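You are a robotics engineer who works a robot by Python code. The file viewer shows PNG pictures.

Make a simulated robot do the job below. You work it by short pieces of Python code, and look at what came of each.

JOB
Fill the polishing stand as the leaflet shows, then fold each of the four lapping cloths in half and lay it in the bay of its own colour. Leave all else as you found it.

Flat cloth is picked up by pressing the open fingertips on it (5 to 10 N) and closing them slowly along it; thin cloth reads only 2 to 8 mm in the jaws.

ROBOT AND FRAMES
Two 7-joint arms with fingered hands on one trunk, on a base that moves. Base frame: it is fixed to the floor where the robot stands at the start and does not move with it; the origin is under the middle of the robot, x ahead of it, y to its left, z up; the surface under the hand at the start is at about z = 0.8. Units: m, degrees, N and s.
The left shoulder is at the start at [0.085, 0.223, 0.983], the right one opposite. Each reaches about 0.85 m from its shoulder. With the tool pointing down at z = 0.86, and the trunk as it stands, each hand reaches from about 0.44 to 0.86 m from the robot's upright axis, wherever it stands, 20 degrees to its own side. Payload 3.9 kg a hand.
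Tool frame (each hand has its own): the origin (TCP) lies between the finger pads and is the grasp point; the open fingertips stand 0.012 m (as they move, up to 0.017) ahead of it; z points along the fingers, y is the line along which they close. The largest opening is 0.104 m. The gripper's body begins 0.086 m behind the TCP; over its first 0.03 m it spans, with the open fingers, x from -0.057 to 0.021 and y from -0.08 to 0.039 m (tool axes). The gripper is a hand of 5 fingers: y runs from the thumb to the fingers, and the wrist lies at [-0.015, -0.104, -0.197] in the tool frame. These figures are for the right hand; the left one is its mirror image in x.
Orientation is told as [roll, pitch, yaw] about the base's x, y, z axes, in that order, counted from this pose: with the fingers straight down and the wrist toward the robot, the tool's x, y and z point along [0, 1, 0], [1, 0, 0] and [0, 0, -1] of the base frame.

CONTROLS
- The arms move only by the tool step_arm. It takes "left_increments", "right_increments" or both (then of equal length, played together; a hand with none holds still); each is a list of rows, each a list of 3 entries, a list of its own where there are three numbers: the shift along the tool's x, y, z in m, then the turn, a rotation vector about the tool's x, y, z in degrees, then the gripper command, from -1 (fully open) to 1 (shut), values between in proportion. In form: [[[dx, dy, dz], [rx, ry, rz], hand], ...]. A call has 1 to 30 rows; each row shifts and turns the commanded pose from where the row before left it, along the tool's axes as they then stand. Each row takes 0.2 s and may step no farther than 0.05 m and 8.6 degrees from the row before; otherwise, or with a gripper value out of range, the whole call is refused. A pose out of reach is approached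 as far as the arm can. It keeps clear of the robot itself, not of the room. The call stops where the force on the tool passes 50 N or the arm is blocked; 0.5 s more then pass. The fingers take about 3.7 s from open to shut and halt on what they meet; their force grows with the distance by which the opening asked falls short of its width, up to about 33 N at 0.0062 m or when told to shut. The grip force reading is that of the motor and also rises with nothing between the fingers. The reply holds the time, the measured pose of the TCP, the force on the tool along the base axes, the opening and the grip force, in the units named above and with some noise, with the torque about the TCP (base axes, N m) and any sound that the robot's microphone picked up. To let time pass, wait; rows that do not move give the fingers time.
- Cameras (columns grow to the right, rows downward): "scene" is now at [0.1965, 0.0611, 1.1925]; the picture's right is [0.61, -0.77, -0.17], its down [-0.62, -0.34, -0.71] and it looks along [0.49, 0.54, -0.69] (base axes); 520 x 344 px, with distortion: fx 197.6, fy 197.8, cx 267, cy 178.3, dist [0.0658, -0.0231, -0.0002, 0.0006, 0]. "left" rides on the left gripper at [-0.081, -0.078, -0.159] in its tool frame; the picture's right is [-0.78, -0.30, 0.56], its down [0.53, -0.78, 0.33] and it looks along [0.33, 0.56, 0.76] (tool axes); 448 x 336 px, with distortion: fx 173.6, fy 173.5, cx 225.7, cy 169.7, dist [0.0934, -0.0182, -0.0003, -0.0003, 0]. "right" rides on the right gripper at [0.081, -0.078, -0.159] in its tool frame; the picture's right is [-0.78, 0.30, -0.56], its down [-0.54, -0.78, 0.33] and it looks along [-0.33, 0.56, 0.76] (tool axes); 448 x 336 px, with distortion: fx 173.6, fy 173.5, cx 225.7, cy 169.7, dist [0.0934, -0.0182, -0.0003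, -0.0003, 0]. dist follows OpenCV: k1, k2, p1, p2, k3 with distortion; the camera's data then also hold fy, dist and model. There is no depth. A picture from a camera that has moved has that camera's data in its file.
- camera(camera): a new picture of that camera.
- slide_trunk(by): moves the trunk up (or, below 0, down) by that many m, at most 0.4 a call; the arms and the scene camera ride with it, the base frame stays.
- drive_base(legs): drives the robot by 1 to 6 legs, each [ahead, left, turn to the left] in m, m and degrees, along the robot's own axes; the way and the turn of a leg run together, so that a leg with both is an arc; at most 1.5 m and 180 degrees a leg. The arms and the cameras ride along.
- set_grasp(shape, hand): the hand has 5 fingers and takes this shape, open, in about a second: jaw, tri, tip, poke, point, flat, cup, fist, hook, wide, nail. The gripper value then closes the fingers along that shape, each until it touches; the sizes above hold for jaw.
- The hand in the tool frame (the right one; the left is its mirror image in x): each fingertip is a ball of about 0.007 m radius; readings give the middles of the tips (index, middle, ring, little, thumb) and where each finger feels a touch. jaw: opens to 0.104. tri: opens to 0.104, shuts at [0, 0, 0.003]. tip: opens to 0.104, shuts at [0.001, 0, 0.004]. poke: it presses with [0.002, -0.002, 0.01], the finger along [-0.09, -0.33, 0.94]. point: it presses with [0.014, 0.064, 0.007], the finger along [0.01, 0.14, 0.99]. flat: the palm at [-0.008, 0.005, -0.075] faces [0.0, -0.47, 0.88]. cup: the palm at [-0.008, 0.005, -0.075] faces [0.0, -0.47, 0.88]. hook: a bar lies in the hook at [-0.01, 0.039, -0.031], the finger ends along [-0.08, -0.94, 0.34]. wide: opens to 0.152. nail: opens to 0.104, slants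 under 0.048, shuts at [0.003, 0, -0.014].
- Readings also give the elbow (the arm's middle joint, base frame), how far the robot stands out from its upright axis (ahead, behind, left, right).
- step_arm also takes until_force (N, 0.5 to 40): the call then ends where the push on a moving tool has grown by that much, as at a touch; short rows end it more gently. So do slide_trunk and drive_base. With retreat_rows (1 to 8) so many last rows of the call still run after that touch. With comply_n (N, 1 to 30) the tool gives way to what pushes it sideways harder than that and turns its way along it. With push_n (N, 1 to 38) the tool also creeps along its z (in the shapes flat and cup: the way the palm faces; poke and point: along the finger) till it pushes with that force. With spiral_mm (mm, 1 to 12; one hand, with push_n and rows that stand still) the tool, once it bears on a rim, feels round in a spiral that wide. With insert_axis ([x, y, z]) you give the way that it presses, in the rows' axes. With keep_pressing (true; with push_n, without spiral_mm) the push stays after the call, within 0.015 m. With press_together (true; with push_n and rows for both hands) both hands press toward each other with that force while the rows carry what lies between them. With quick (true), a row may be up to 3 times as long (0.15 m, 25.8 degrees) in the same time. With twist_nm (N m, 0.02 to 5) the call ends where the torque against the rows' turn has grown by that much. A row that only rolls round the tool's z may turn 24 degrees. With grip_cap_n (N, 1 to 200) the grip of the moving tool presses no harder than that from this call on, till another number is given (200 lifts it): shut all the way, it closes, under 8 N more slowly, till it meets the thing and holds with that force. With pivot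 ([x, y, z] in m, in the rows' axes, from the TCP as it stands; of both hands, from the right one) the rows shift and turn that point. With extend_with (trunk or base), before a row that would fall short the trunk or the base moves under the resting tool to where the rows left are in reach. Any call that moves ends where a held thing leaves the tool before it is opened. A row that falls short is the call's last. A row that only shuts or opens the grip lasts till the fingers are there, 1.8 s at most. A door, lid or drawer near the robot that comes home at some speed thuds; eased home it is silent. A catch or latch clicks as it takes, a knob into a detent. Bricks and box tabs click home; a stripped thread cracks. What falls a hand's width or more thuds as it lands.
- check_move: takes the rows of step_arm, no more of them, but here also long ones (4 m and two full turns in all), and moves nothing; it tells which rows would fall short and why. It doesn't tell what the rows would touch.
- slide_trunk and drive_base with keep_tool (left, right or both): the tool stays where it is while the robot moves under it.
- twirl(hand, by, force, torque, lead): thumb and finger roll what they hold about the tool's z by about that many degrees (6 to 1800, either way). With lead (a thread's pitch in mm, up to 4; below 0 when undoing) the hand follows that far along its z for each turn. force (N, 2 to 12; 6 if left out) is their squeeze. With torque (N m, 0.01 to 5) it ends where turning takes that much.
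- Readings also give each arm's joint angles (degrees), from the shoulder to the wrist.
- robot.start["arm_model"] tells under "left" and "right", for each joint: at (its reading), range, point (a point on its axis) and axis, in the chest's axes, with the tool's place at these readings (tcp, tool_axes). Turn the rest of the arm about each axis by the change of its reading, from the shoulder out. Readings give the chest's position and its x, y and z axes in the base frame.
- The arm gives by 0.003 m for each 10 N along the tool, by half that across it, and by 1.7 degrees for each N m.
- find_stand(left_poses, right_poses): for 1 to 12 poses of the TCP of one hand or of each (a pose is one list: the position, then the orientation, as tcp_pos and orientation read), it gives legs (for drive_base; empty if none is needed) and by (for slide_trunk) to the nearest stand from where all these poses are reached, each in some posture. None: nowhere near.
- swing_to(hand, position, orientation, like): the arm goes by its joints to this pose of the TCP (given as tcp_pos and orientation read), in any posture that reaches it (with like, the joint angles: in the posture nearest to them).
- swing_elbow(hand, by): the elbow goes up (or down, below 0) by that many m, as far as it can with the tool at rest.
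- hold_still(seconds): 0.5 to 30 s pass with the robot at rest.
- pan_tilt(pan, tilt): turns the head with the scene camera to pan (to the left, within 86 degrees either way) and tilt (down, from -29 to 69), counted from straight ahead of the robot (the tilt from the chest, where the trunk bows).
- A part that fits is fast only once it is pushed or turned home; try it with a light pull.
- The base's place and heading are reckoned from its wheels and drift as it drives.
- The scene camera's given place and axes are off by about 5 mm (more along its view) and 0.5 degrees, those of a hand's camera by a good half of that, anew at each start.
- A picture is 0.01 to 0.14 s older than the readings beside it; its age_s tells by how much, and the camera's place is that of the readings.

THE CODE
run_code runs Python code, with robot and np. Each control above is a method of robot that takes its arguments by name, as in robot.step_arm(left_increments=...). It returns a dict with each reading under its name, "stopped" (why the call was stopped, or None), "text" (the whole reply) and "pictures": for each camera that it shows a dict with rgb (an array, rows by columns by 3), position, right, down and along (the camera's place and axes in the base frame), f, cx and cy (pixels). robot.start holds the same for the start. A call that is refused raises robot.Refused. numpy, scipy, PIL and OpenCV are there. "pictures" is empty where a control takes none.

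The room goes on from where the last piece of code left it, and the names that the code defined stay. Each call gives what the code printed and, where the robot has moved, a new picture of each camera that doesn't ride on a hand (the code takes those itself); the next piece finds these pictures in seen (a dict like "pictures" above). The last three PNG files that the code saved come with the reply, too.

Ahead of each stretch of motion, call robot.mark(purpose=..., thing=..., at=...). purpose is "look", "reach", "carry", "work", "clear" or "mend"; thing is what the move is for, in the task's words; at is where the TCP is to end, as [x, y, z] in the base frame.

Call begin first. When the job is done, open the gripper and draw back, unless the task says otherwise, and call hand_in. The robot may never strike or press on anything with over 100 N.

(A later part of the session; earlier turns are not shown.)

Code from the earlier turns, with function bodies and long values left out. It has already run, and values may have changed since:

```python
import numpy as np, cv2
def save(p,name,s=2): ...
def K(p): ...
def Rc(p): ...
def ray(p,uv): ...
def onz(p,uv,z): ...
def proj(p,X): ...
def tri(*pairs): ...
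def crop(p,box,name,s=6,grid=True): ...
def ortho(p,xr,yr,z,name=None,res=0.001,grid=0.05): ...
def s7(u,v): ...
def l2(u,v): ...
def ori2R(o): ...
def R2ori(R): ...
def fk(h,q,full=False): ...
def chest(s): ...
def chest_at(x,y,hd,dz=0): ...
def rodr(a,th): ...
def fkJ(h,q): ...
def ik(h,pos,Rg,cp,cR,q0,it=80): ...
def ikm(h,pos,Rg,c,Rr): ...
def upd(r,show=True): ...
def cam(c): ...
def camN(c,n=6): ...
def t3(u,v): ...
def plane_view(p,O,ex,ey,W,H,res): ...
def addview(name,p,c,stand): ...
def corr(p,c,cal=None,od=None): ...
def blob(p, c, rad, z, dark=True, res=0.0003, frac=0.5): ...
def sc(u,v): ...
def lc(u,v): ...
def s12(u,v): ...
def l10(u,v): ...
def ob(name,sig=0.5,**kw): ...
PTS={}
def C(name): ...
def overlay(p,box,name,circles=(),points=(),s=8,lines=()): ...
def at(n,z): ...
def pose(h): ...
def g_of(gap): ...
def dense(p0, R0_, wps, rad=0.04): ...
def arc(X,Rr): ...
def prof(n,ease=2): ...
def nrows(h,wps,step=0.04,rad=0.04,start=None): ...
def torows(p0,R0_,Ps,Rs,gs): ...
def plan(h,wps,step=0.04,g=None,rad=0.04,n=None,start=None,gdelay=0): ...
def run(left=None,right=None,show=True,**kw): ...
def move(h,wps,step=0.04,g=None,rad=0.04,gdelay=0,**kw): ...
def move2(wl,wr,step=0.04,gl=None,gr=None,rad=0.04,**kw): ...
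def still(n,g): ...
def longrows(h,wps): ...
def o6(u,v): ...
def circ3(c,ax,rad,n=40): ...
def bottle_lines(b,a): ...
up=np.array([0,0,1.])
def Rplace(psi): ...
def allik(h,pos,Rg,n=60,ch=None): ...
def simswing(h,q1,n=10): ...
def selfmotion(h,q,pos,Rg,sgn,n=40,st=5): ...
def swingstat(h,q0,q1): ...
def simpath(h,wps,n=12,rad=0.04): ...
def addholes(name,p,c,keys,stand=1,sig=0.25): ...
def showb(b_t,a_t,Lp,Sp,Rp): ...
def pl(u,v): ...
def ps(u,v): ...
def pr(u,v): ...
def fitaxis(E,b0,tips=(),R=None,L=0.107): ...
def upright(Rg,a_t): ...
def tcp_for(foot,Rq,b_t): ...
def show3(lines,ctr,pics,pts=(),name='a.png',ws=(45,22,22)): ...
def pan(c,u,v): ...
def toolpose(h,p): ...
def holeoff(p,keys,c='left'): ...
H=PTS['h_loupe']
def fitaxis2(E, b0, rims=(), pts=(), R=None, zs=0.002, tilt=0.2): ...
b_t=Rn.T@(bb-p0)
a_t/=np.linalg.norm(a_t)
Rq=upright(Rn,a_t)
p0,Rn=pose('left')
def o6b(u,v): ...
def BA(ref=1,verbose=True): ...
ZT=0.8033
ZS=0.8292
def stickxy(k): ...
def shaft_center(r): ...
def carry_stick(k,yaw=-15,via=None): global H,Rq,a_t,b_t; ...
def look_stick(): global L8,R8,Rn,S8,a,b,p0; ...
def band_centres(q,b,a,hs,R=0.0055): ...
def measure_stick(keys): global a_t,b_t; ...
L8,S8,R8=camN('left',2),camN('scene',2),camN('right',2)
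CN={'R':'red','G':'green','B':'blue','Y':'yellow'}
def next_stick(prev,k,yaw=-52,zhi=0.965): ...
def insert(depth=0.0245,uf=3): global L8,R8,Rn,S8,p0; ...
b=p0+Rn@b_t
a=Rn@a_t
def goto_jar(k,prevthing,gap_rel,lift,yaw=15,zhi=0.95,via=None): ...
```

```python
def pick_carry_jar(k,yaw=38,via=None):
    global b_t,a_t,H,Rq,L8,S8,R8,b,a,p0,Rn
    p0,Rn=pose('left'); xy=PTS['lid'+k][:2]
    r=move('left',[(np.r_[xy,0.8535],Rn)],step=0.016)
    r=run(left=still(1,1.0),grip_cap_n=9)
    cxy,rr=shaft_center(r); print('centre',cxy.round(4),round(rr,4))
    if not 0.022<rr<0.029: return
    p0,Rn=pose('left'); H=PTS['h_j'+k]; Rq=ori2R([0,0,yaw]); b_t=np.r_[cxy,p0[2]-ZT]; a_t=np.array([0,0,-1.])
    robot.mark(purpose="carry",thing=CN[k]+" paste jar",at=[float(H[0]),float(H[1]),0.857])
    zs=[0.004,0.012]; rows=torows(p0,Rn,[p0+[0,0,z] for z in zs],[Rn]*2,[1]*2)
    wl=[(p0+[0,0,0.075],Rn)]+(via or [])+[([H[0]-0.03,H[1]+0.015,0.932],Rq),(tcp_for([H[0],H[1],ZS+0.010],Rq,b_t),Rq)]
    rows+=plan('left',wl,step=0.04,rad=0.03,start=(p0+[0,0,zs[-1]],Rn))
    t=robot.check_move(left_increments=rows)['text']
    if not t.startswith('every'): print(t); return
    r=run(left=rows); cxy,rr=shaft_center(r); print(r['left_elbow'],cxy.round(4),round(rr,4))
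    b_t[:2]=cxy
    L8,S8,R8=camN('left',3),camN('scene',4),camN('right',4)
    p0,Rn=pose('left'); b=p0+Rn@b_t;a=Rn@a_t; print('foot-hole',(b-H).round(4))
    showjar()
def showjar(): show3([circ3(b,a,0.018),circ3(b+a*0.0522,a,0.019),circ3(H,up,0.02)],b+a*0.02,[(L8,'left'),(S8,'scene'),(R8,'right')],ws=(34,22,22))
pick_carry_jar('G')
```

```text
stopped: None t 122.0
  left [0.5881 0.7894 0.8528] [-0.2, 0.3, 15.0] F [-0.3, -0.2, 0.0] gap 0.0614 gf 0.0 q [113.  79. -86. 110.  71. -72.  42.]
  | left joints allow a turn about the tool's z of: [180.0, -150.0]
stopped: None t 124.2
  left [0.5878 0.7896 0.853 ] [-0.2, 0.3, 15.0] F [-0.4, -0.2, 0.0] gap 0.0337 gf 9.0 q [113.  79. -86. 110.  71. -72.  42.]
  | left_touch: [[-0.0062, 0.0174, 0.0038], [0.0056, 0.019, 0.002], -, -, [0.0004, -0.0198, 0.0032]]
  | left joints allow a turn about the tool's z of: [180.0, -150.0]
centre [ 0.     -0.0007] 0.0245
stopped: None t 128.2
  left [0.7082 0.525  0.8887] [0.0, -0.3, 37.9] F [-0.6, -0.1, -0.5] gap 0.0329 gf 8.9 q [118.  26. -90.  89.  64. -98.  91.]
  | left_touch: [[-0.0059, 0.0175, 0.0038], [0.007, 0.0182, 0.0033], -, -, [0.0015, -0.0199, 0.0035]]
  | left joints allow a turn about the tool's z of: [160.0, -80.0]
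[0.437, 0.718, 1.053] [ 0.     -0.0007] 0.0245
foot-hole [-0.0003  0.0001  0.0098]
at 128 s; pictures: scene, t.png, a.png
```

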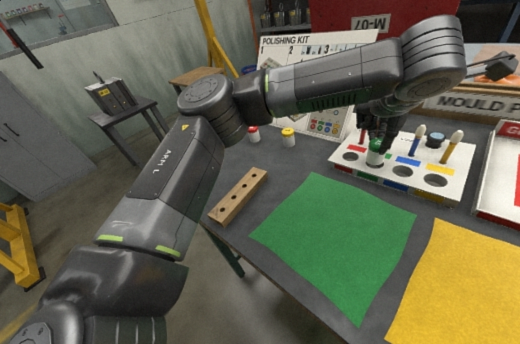

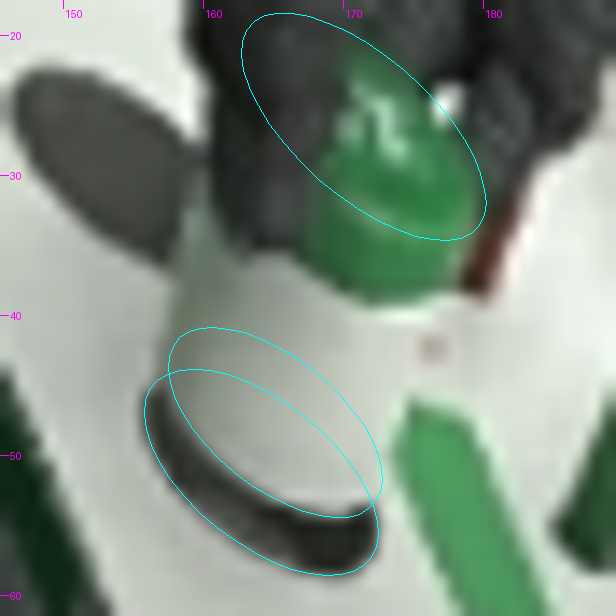

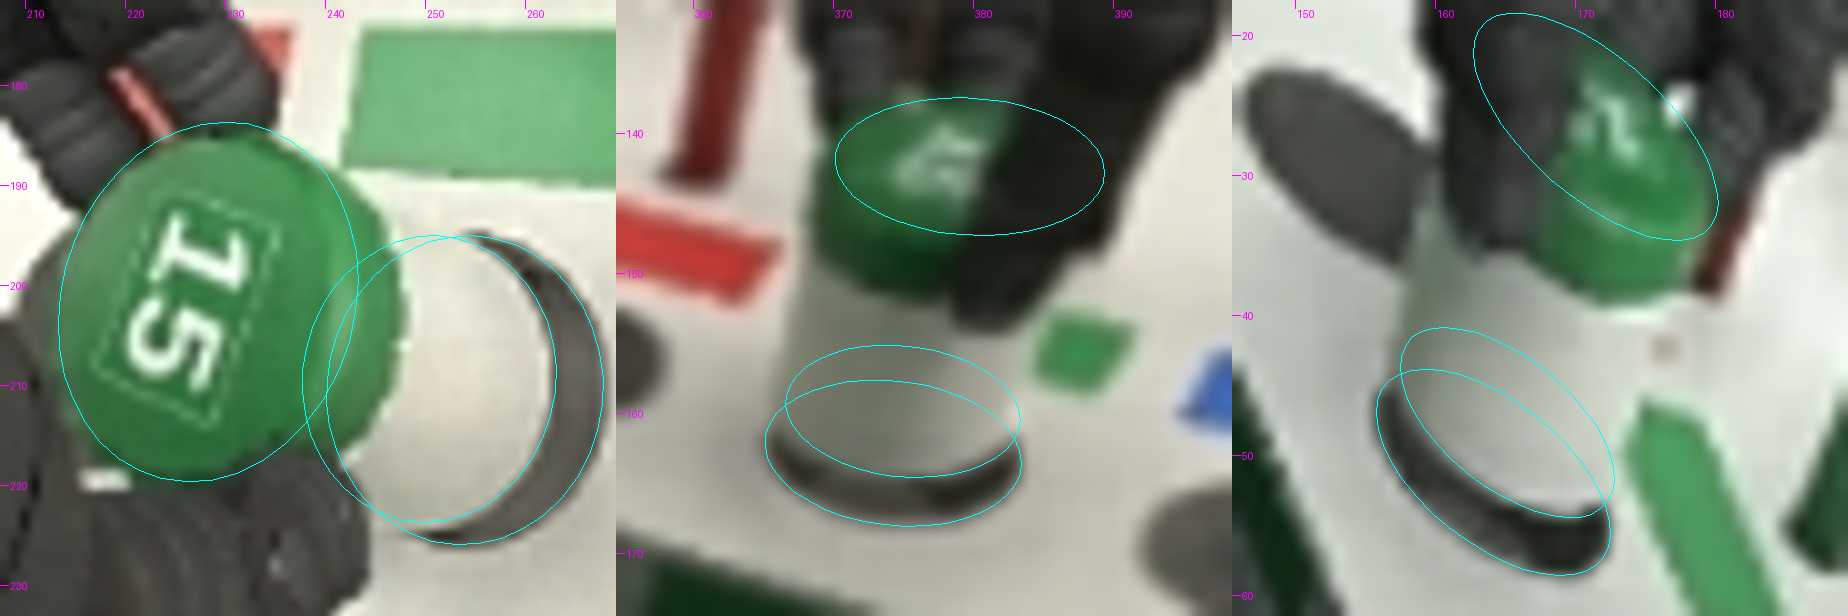

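```python
def insert_jar(depth=0.0245,uf=3.5):
    global p0,Rn,L8,S8,R8,b,a
    p0,Rn=pose('left'); Rq=upright(Rn,a_t)
    w1=tcp_for([H[0],H[1],ZS+0.005],Rq,b_t); w2=tcp_for([H[0],H[1],ZS-depth],Rq,b_t)
    n=max(1,nrows('left',[(w1,Rq)],step=0.008))
    rows=plan('left',[(w1,Rq)],n=n)+plan('left',[(w2,Rq)],step=0.005,start=(w1,Rq))
    r=run(left=rows,until_force=uf); p0,Rn=pose('left'); print('foot',((p0+Rn@b_t-H)*1000).round(1))
    L8,S8,R8=camN('left',2),camN('scene',2),camN('right',2); b=p0+Rn@b_t;a=Rn@a_t
    show3([circ3(b+a*0.0522,a,0.019),circ3(H,up,0.02)],b+a*0.04,[(L8,'left'),(S8,'scene'),(R8,'right')],ws=(44,28,28))
    return r
b_t[1]-=0.0006
r=insert_jar()
```

```text
stopped: stopped in row 9 (left hand): the force on the tool changed by as much as was asked; the commanded pose now lies on the row's line, as far along as the tool got t 130.9
  left [0.7097 0.5251 0.8566] [0.0, -0.2, 37.9] F [-1.1, -1.3, 1.0] gap 0.0329 gf 8.7 q [115.  27. -91.  90.  62. -96.  93.]
  | left_touch: [[-0.0059, 0.017, 0.0045], [0.0055, 0.0196, 0.0031], -, -, [0.0008, -0.0199, 0.0023]]
  | left joints allow a turn about the tool's z of: [160.0, -90.0]
  | stopped in row 9 (left hand): the force on the tool changed by as much as was asked; the commanded pose now lies on the row's line, as far along as the tool got
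foot [  0.7  -0.2 -22.3]
at 131 s; pictures: scene, t.png, a.png
```

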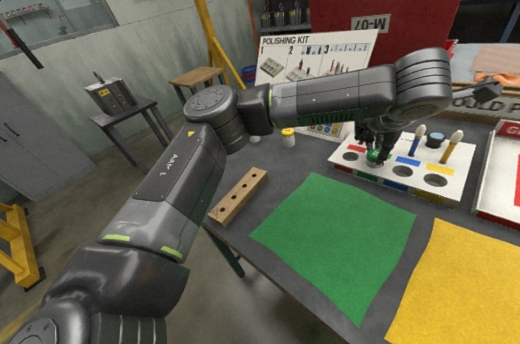

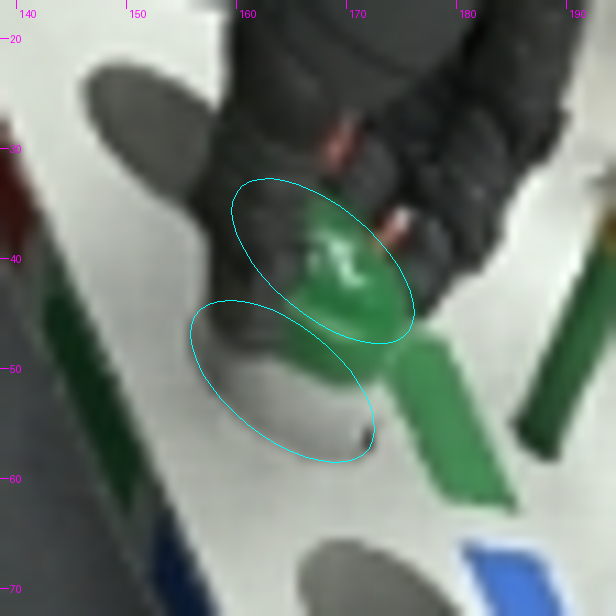

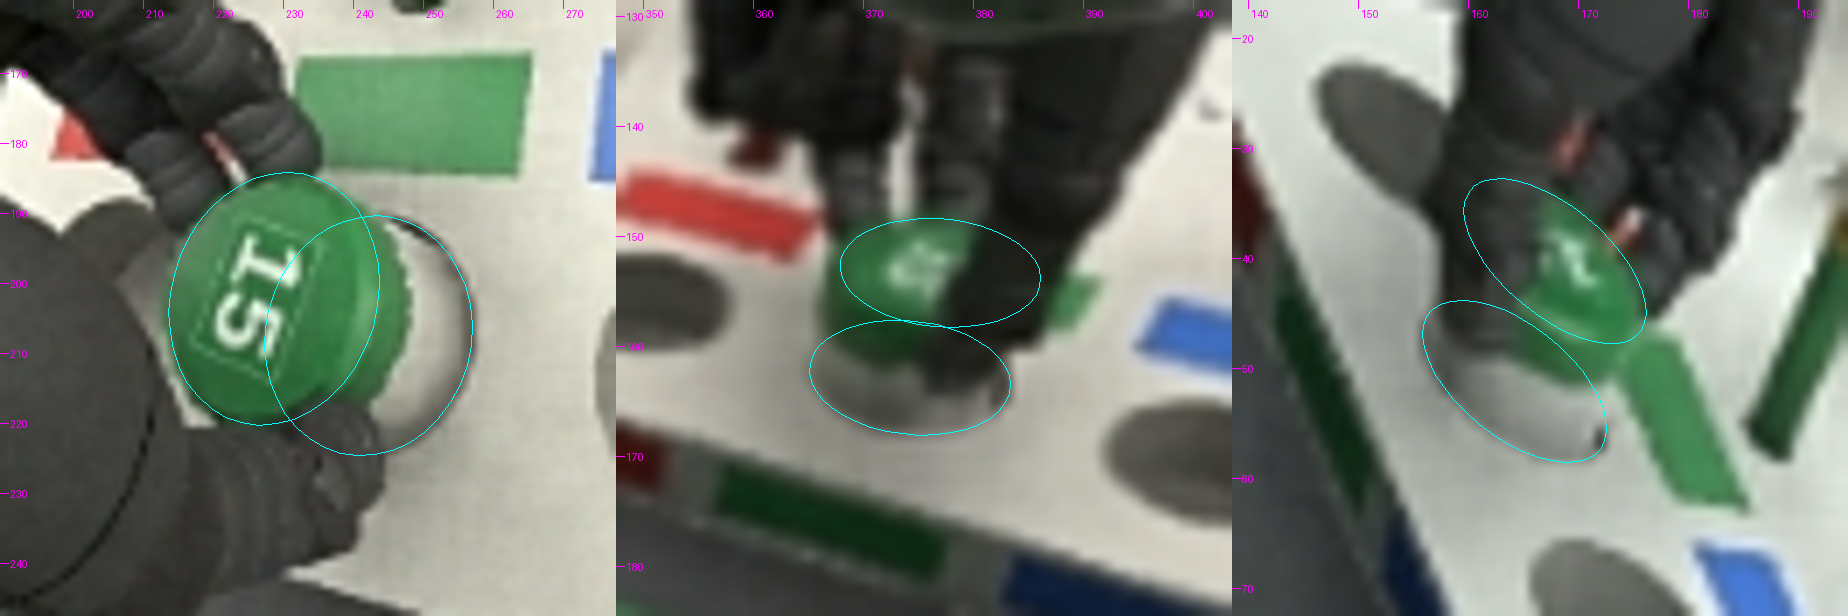

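```python
goto_jar('Y','green paste jar',0.048,0.085,yaw=20,zhi=0.94)
```

```text
stopped: None t 136.0
  left [0.6946 0.7908 0.8839] [-0.1, 0.2, 20.1] F [-0.6, 0.1, 0.2] gap 0.0596 gf 0.1 q [115.  60. -86.  86.  70. -74.  41.]
  | left joints allow a turn about the tool's z of: [90.0, -110.0]
[0.306, 0.853, 1.015]
at 136 s; pictures: scene, b.png, c.png
```

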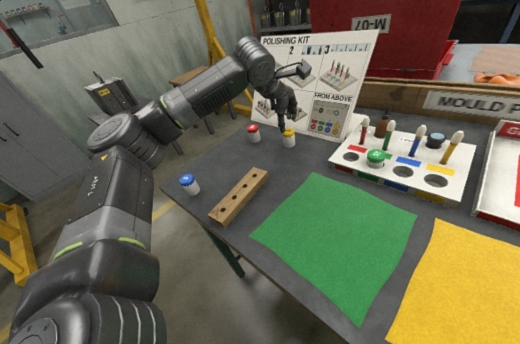

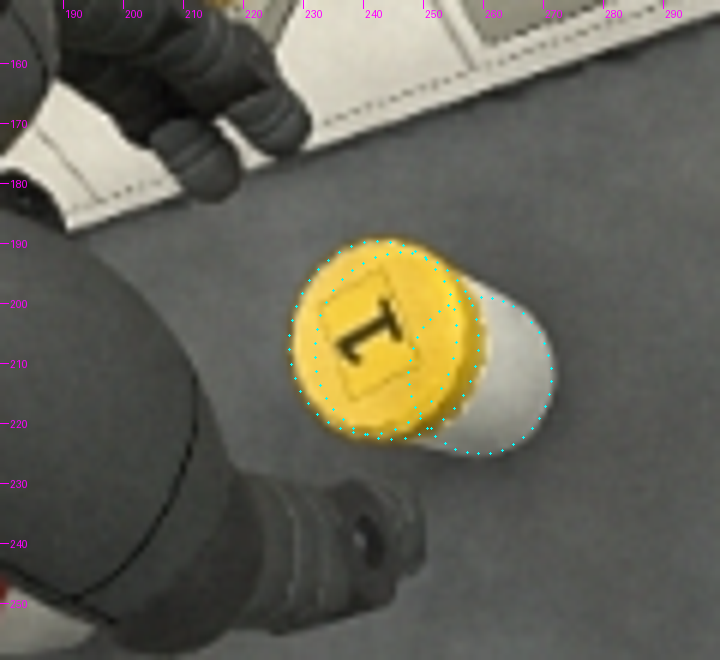

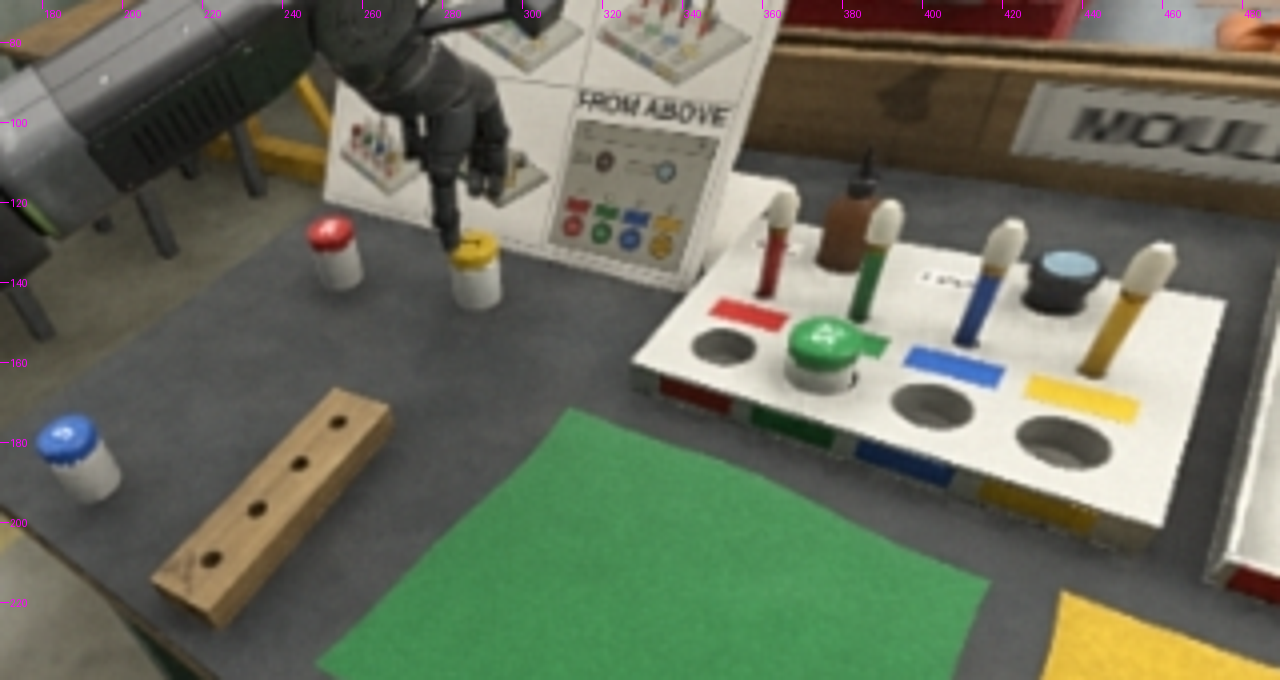

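```python
pick_carry_jar('Y',yaw=34,via=[([0.675,0.58,0.937],[0,0,28])])
```

```text
stopped: None t 136.8
  left [0.695  0.7914 0.8537] [-0.2, 0.2, 20.1] F [-0.7, -0.1, 0.3] gap 0.0596 gf 0.0 q [111.  61. -86.  87.  68. -71.  43.]
  | left joints allow a turn about the tool's z of: [90.0, -110.0]
stopped: None t 138.9
  left [0.6951 0.7912 0.854 ] [-0.2, 0.2, 20.1] F [-0.5, 0.1, 0.5] gap 0.0329 gf 7.1 q [112.  61. -86.  87.  68. -71.  43.]
  | left_touch: [[-0.0074, 0.0185, 0.0033], [0.0076, 0.0189, 0.0032], -, -, [0.0019, -0.0189, 0.0028]]
  | left joints allow a turn about the tool's z of: [90.0, -110.0]
centre [ 0.0021 -0.0002] 0.0252
stopped: None t 143.3
  left [0.7177 0.4039 0.8897] [-0.1, 0.2, 34.1] F [-0.7, -0.1, -0.4] gap 0.032 gf 9.2 q [118.   9. -89.  77.  64. -99.  93.]
  | left_touch: [[-0.0078, 0.0179, 0.004], [0.0078, 0.0187, 0.0033], -, -, [0.0007, -0.0187, 0.003]]
  | left joints allow a turn about the tool's z of: [140.0, -60.0]
[0.471, 0.621, 1.056] [ 0.0023 -0.0001] 0.0253
foot-hole [-0.0004  0.0007  0.0098]
at 143 s; pictures: scene, t.png, a.png
```

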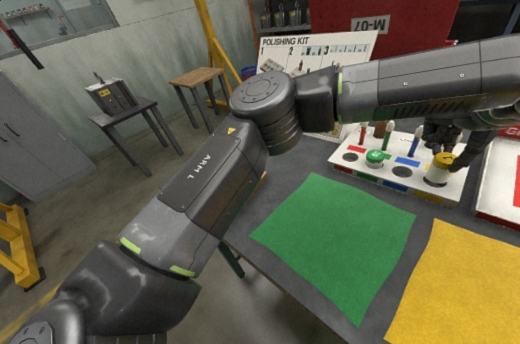

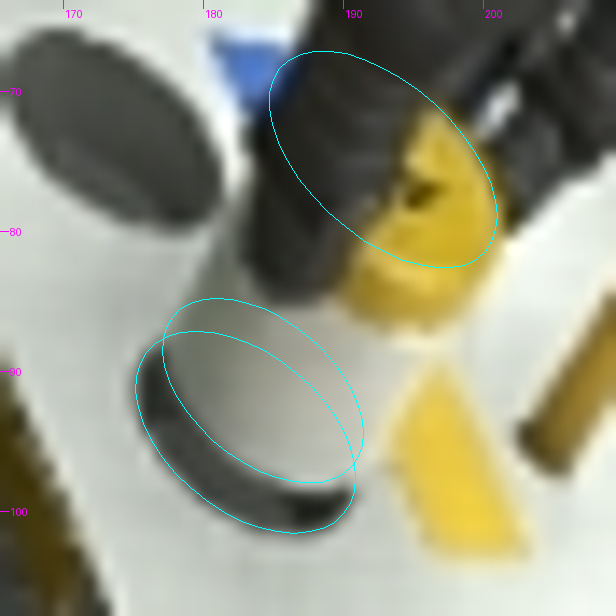

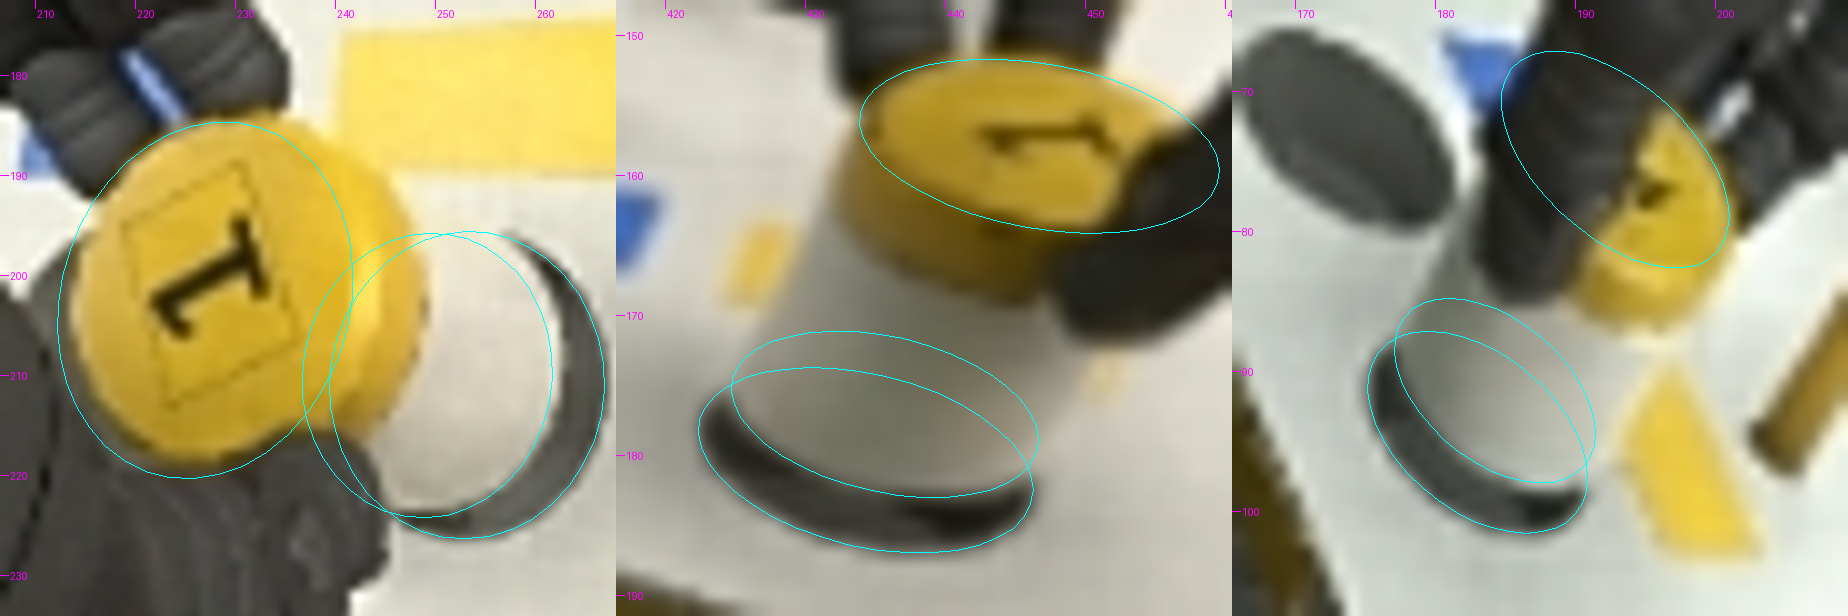

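```python
b_t[0]=0.0009
r=insert_jar()
```

```text
stopped: stopped in row 9 (left hand): the force on the tool changed by as much as was asked; the commanded pose now lies on the row's line, as far along as the tool got t 146.0
  left [0.718  0.4046 0.8577] [0.0, -0.2, 34.1] F [-0.9, -0.4, 1.5] gap 0.032 gf 9.2 q [116.   9. -91.  79.  63. -97.  96.]
  | left_touch: [[-0.0083, 0.0179, 0.0036], [0.0082, 0.0193, 0.0032], -, -, [0.0001, -0.0188, 0.0029]]
  | left joints allow a turn about the tool's z of: [150.0, -60.0]
  | stopped in row 9 (left hand): the force on the tool changed by as much as was asked; the commanded pose now lies on the row's line, as far along as the tool got
foot [  0.9   0.4 -22.2]
at 146 s; pictures: scene, t.png, a.png
```

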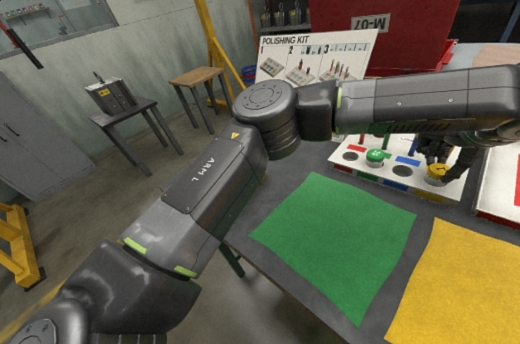

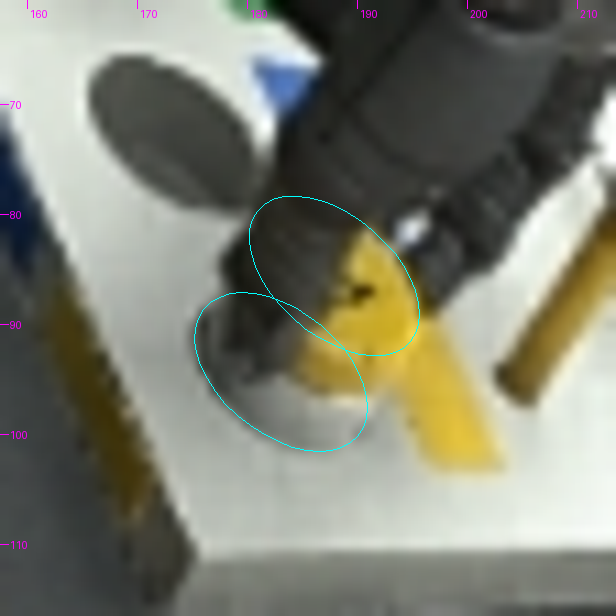

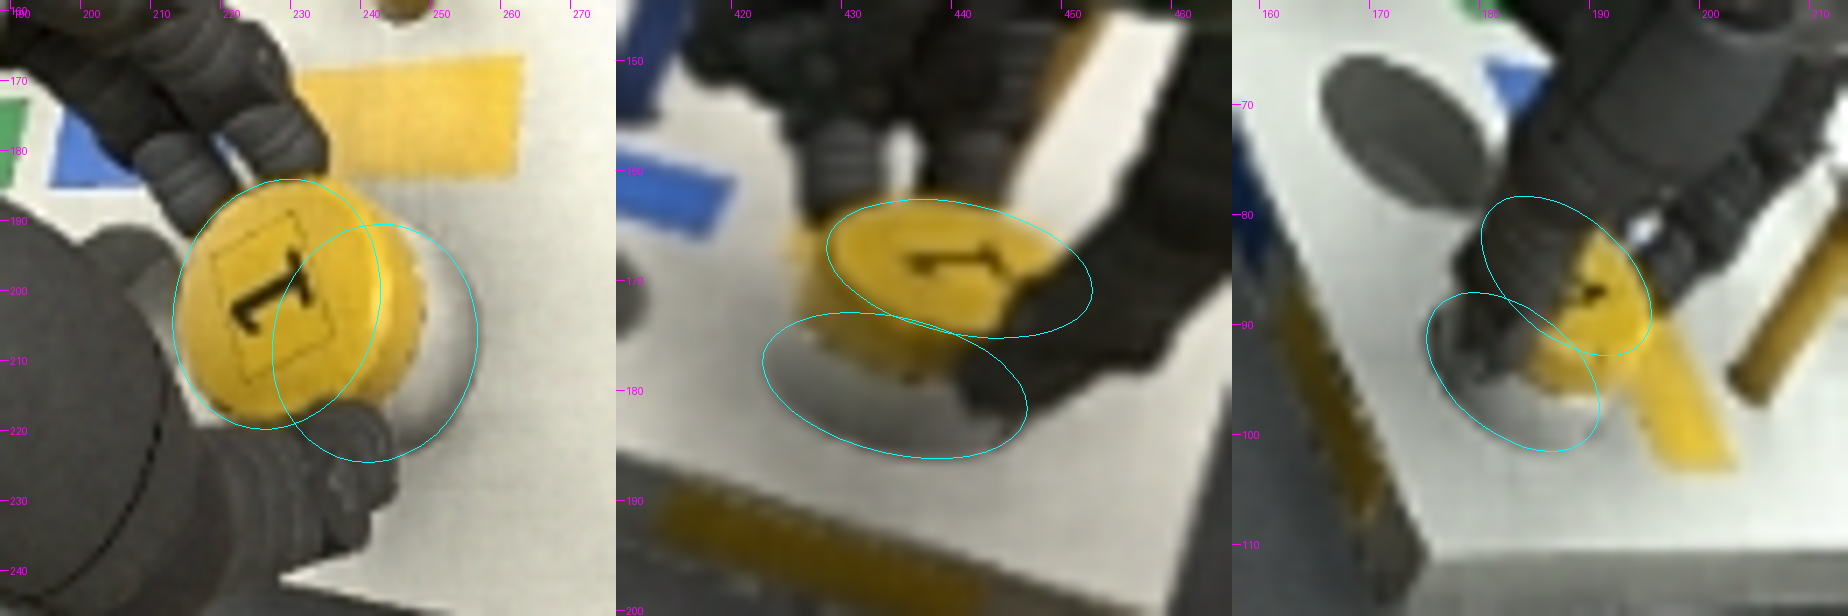

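```python
goto_jar('R','yellow paste jar',0.048,0.09,yaw=20,zhi=0.945)
```

```text
stopped: None t 152.7
  left [0.656  0.9199 0.8855] [0.1, 0.0, 20.0] F [-0.5, -0.1, 0.3] gap 0.0598 gf 0.0 q [113.  70. -82.  74.  76. -70.  20.]
  | left joints allow a turn about the tool's z of: [60.0, -110.0]
[0.259, 0.874, 1.005]
at 153 s; pictures: scene, b.png, c.png
```

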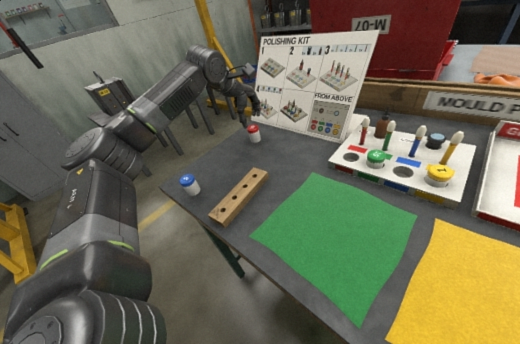

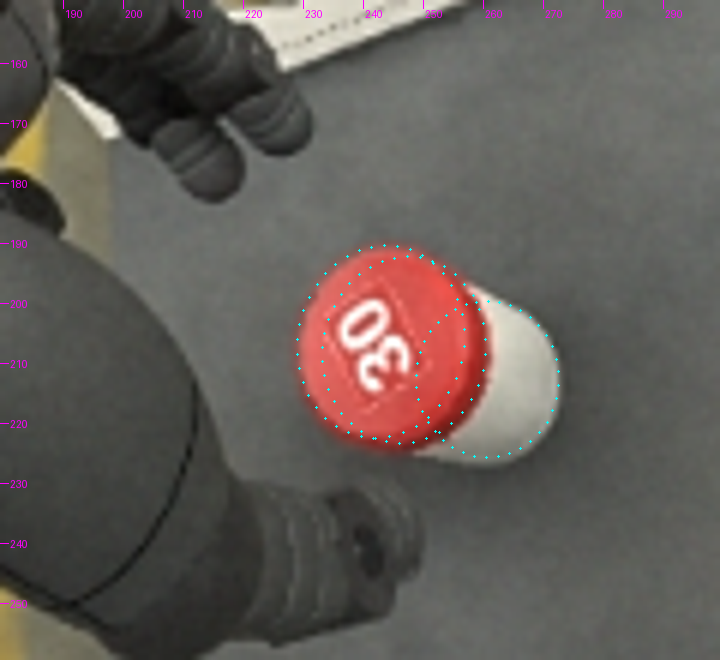

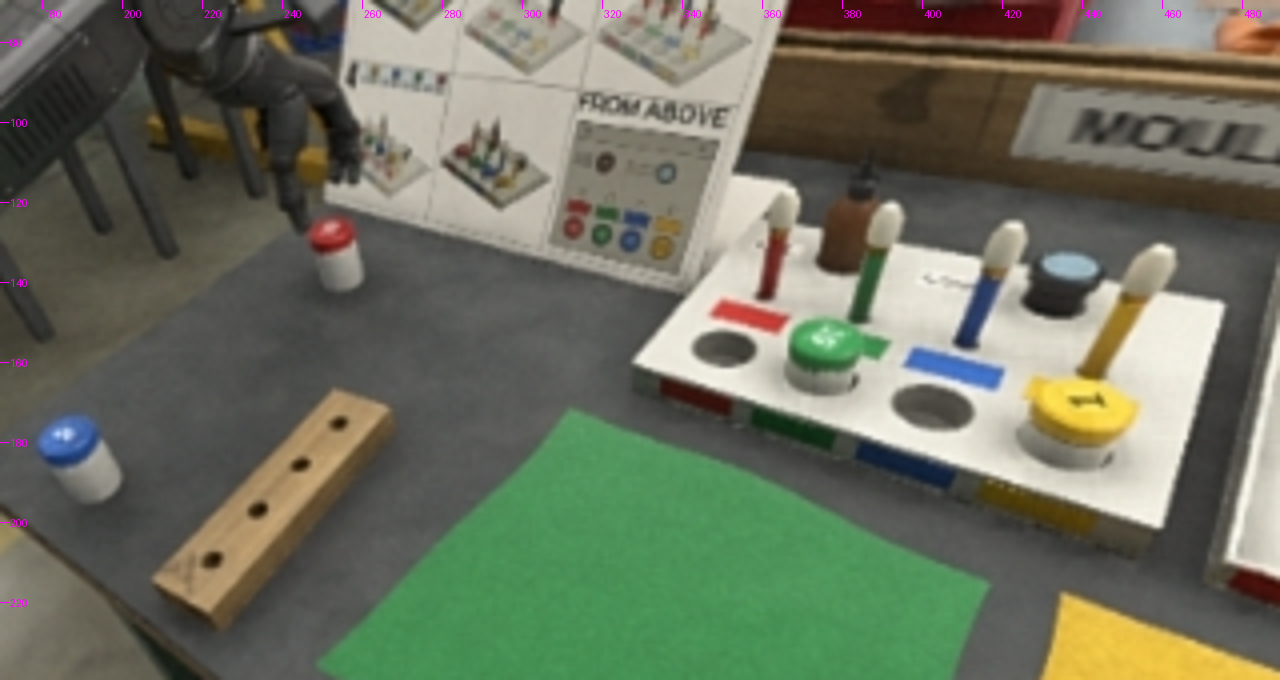

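```python
PTS['lidR']=PTS['lidR']+[-0.0008,-0.0004,0]
pick_carry_jar('R',yaw=38)
```

```text
stopped: None t 153.9
  left [0.6553 0.9198 0.8534] [0.1, 0.0, 19.9] F [-0.6, 0.0, 0.4] gap 0.0598 gf 0.0 q [109.  71. -82.  76.  75. -66.  21.]
  | left joints allow a turn about the tool's z of: [60.0, -110.0]
stopped: None t 155.8
  left [0.6552 0.9198 0.8539] [0.1, 0.0, 19.9] F [-0.1, 0.2, 1.0] gap 0.0319 gf 8.8 q [109.  71. -82.  76.  76. -66.  21.]
  | left_touch: [[-0.0077, 0.0175, 0.0044], [0.0064, 0.0165, 0.0042], -, -, [-0.0005, -0.0214, 0.0031]]
  | left joints allow a turn about the tool's z of: [60.0, -110.0]
centre [ 0.0007 -0.0009] 0.0242
stopped: None t 160.0
  left [0.7051 0.584  0.8895] [0.2, 0.1, 38.2] F [-0.5, -0.1, -0.3] gap 0.0324 gf 8.8 q [118.  35. -89.  92.  63. -97.  86.]
  | left_touch: [[-0.0076, 0.0172, 0.0043], [0.007, 0.0165, 0.0043], -, -, [-0.0007, -0.0209, 0.0031]]
  | left joints allow a turn about the tool's z of: [150.0, -90.0]
[0.414, 0.757, 1.044] [-0.0004 -0.0006] 0.0245
foot-hole [ 0.0008 -0.0012  0.0097]
at 160 s; pictures: scene, t.png, a.png
```

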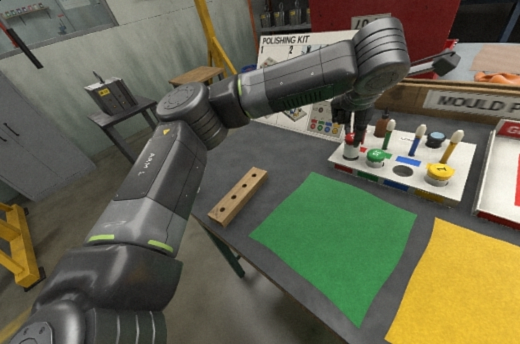

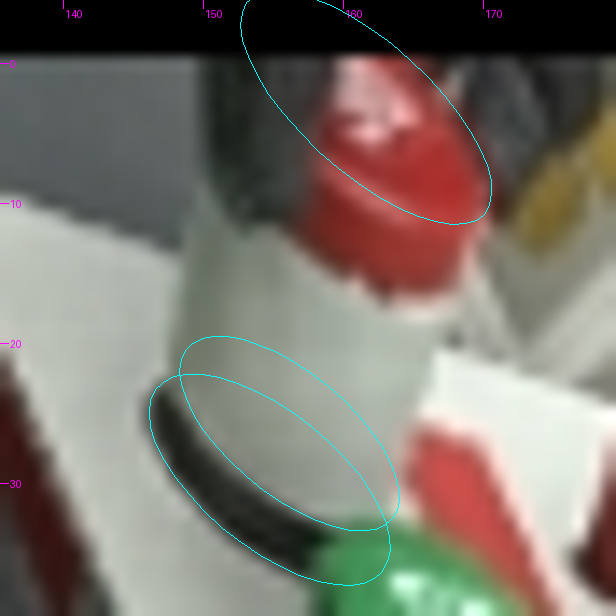

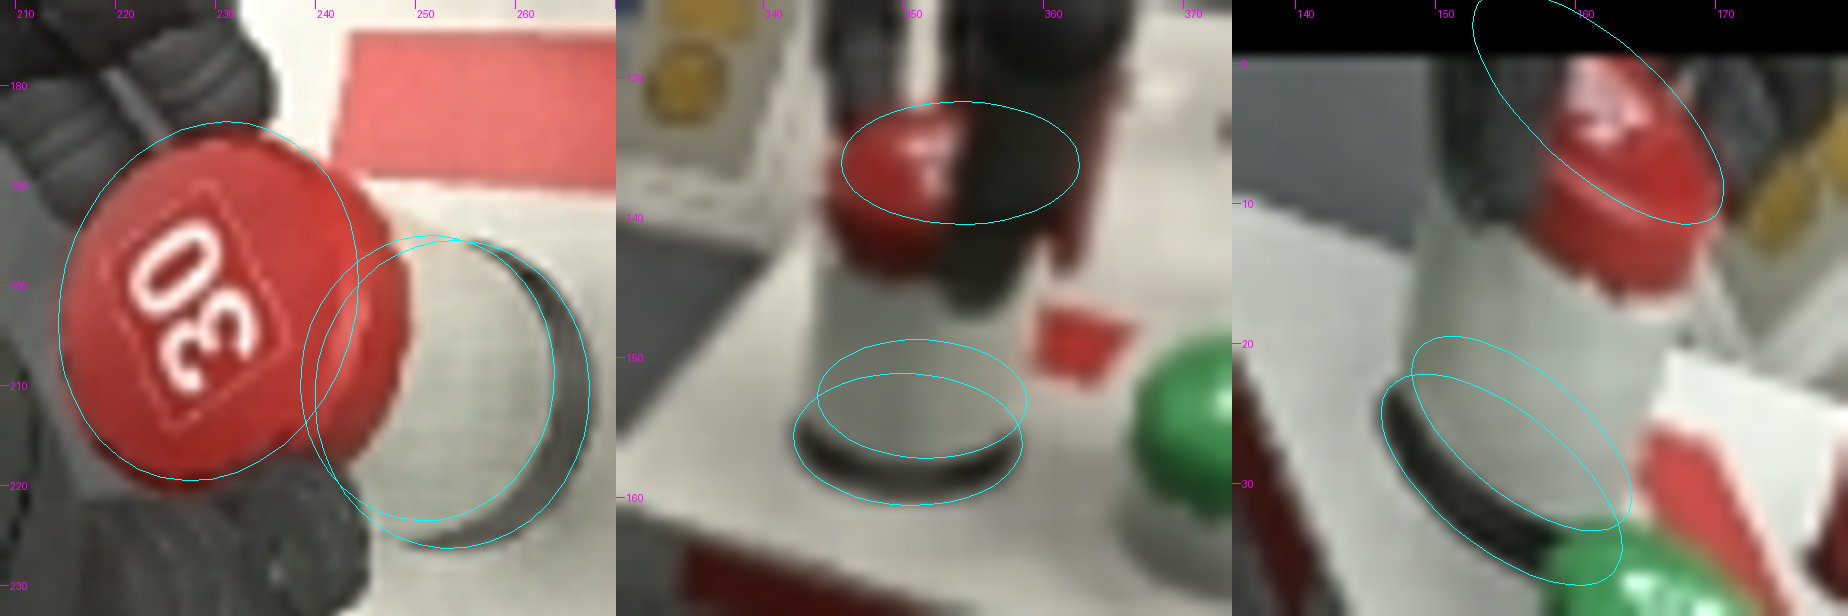

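```python
b_t[:2]=[0.0005,-0.0018]
r=insert_jar()
```

```text
stopped: stopped in row 9 (left hand): the force on the tool changed by as much as was asked; the commanded pose now lies on the row's line, as far along as the tool got t 162.9
  left [0.7061 0.5858 0.8573] [0.2, 0.1, 38.2] F [-1.1, -0.6, 1.2] gap 0.0329 gf 8.8 q [114.  35. -90.  93.  60. -95.  88.]
  | left_touch: [[-0.0071, 0.0165, 0.0043], [0.0071, 0.0168, 0.0039], -, -, [-0.0006, -0.0214, 0.0031]]
  | left joints allow a turn about the tool's z of: [160.0, -90.0]
  | stopped in row 9 (left hand): the force on the tool changed by as much as was asked; the commanded pose now lies on the row's line, as far along as the tool got
foot [  0.3   0.6 -22.5]
at 163 s; pictures: scene, t.png, a.png
```

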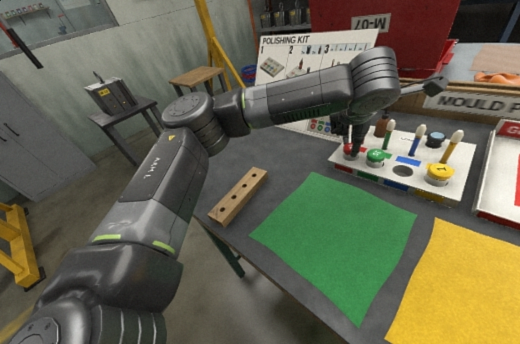

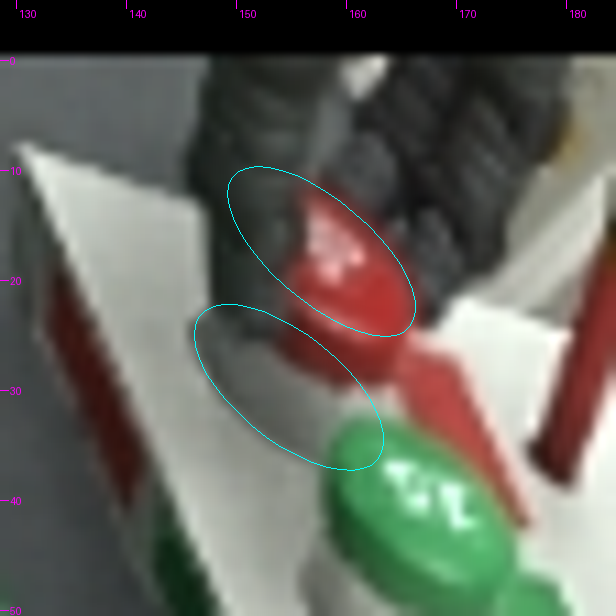

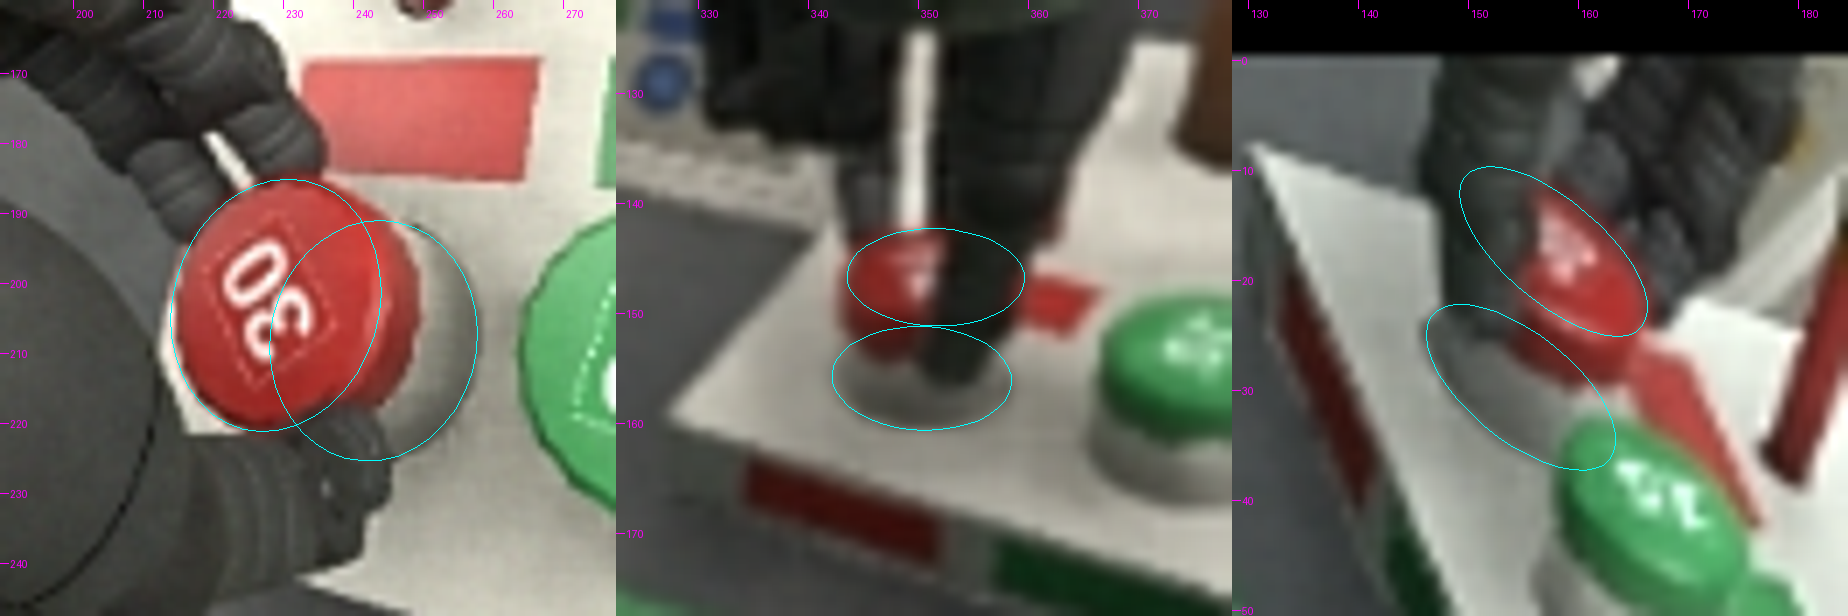

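```python
goto_jar('B','red paste jar',0.048,0.08,yaw=10,zhi=0.935)
```

```text
stopped: None t 169.1
  left [0.369  0.8926 0.8825] [-0.1, -0.3, 10.0] F [-0.4, 0.2, 0.2] gap 0.0601 gf 0.0 q [128. 118. -82. 119.  91. -82.   5.]
  | left joints allow a turn about the tool's z of: [100.0, -80.0]
[-0.0, 0.848, 0.933]
at 169 s; pictures: scene, b.png, c.png
```

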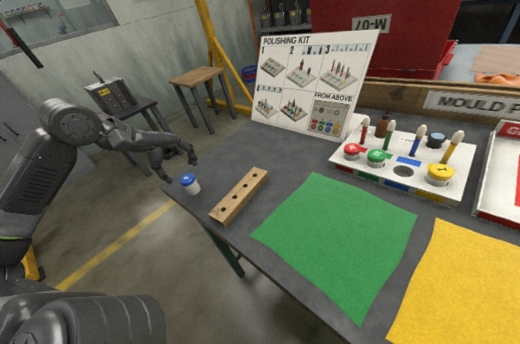

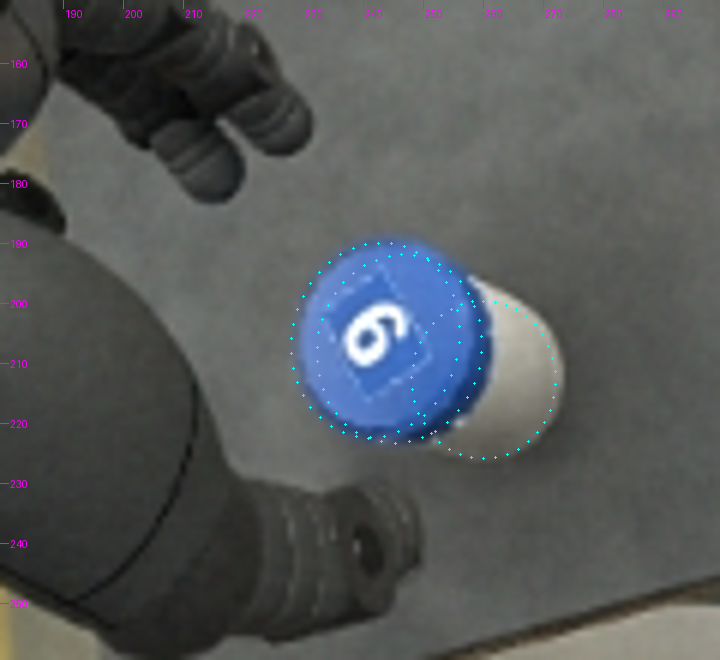

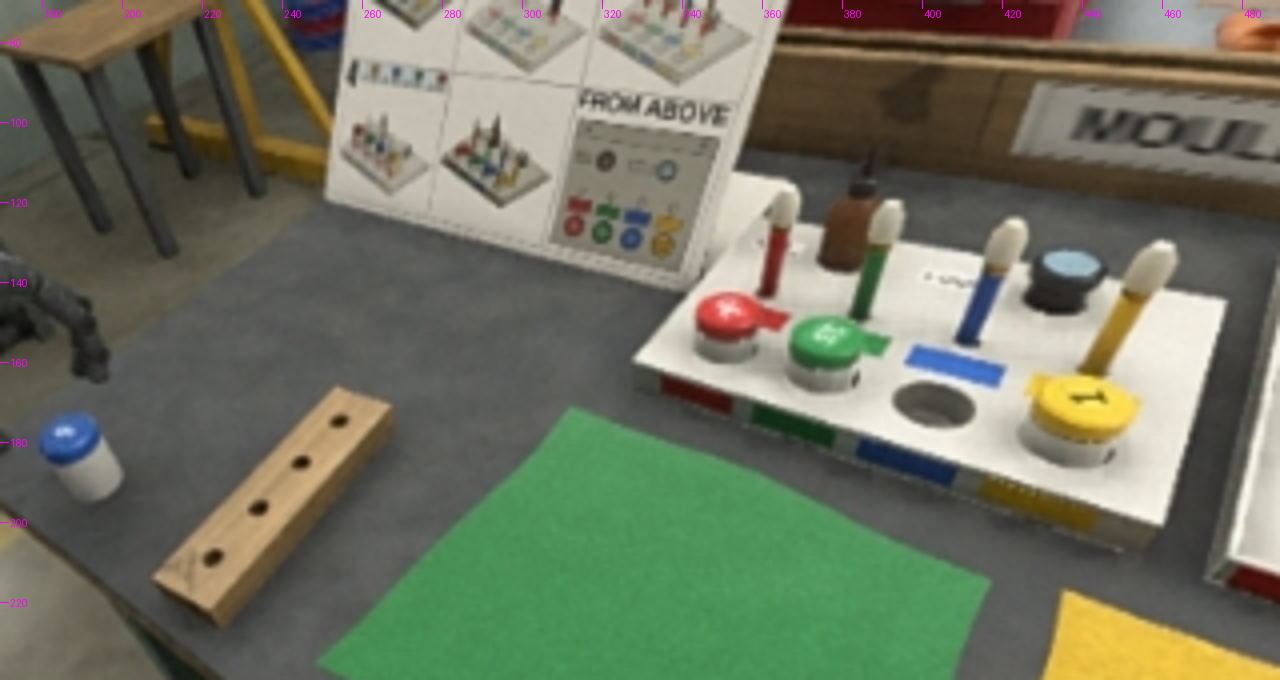

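```python
PTS['lidB']=PTS['lidB']+[0.0003,-0.0018,0]
pick_carry_jar('B',yaw=34)
```

```text
stopped: None t 170.0
  left [0.3686 0.8897 0.8537] [-0.1, -0.3, 10.0] F [-0.4, 0.1, 0.4] gap 0.0601 gf 0.2 q [128. 121. -87. 121.  88. -77.   4.]
  | left joints allow a turn about the tool's z of: [100.0, -80.0]
stopped: None t 172.0
  left [0.3689 0.8893 0.8533] [-0.1, -0.3, 10.0] F [-0.5, 0.0, 0.4] gap 0.0349 gf 6.0 q [128. 121. -88. 121.  88. -77.   4.]
  | left_touch: [[-0.0062, 0.0181, 0.0036], [0.0071, 0.0177, 0.0029], -, -, [-0.0012, -0.0194, 0.0038]]
  | left joints allow a turn about the tool's z of: [100.0, -80.0]
centre [ 0.0004 -0.0009] 0.0247
stopped: None t 177.2
  left [0.713 0.466 0.89 ] [-0.3, 0.2, 34.0] F [-0.4, 0.1, -0.4] gap 0.0331 gf 8.7 q [118.  19. -89.  85.  64. -98.  91.]
  | left_touch: [[-0.0059, 0.0176, 0.0043], [0.0074, 0.0177, 0.0042], -, -, [-0.0006, -0.0202, 0.0033]]
  | left joints allow a turn about the tool's z of: [150.0, -70.0]
[0.455, 0.678, 1.053] [ 0.0019 -0.0007] 0.025
foot-hole [-0.0009  0.002   0.0108]
at 177 s; pictures: scene, t.png, a.png
```

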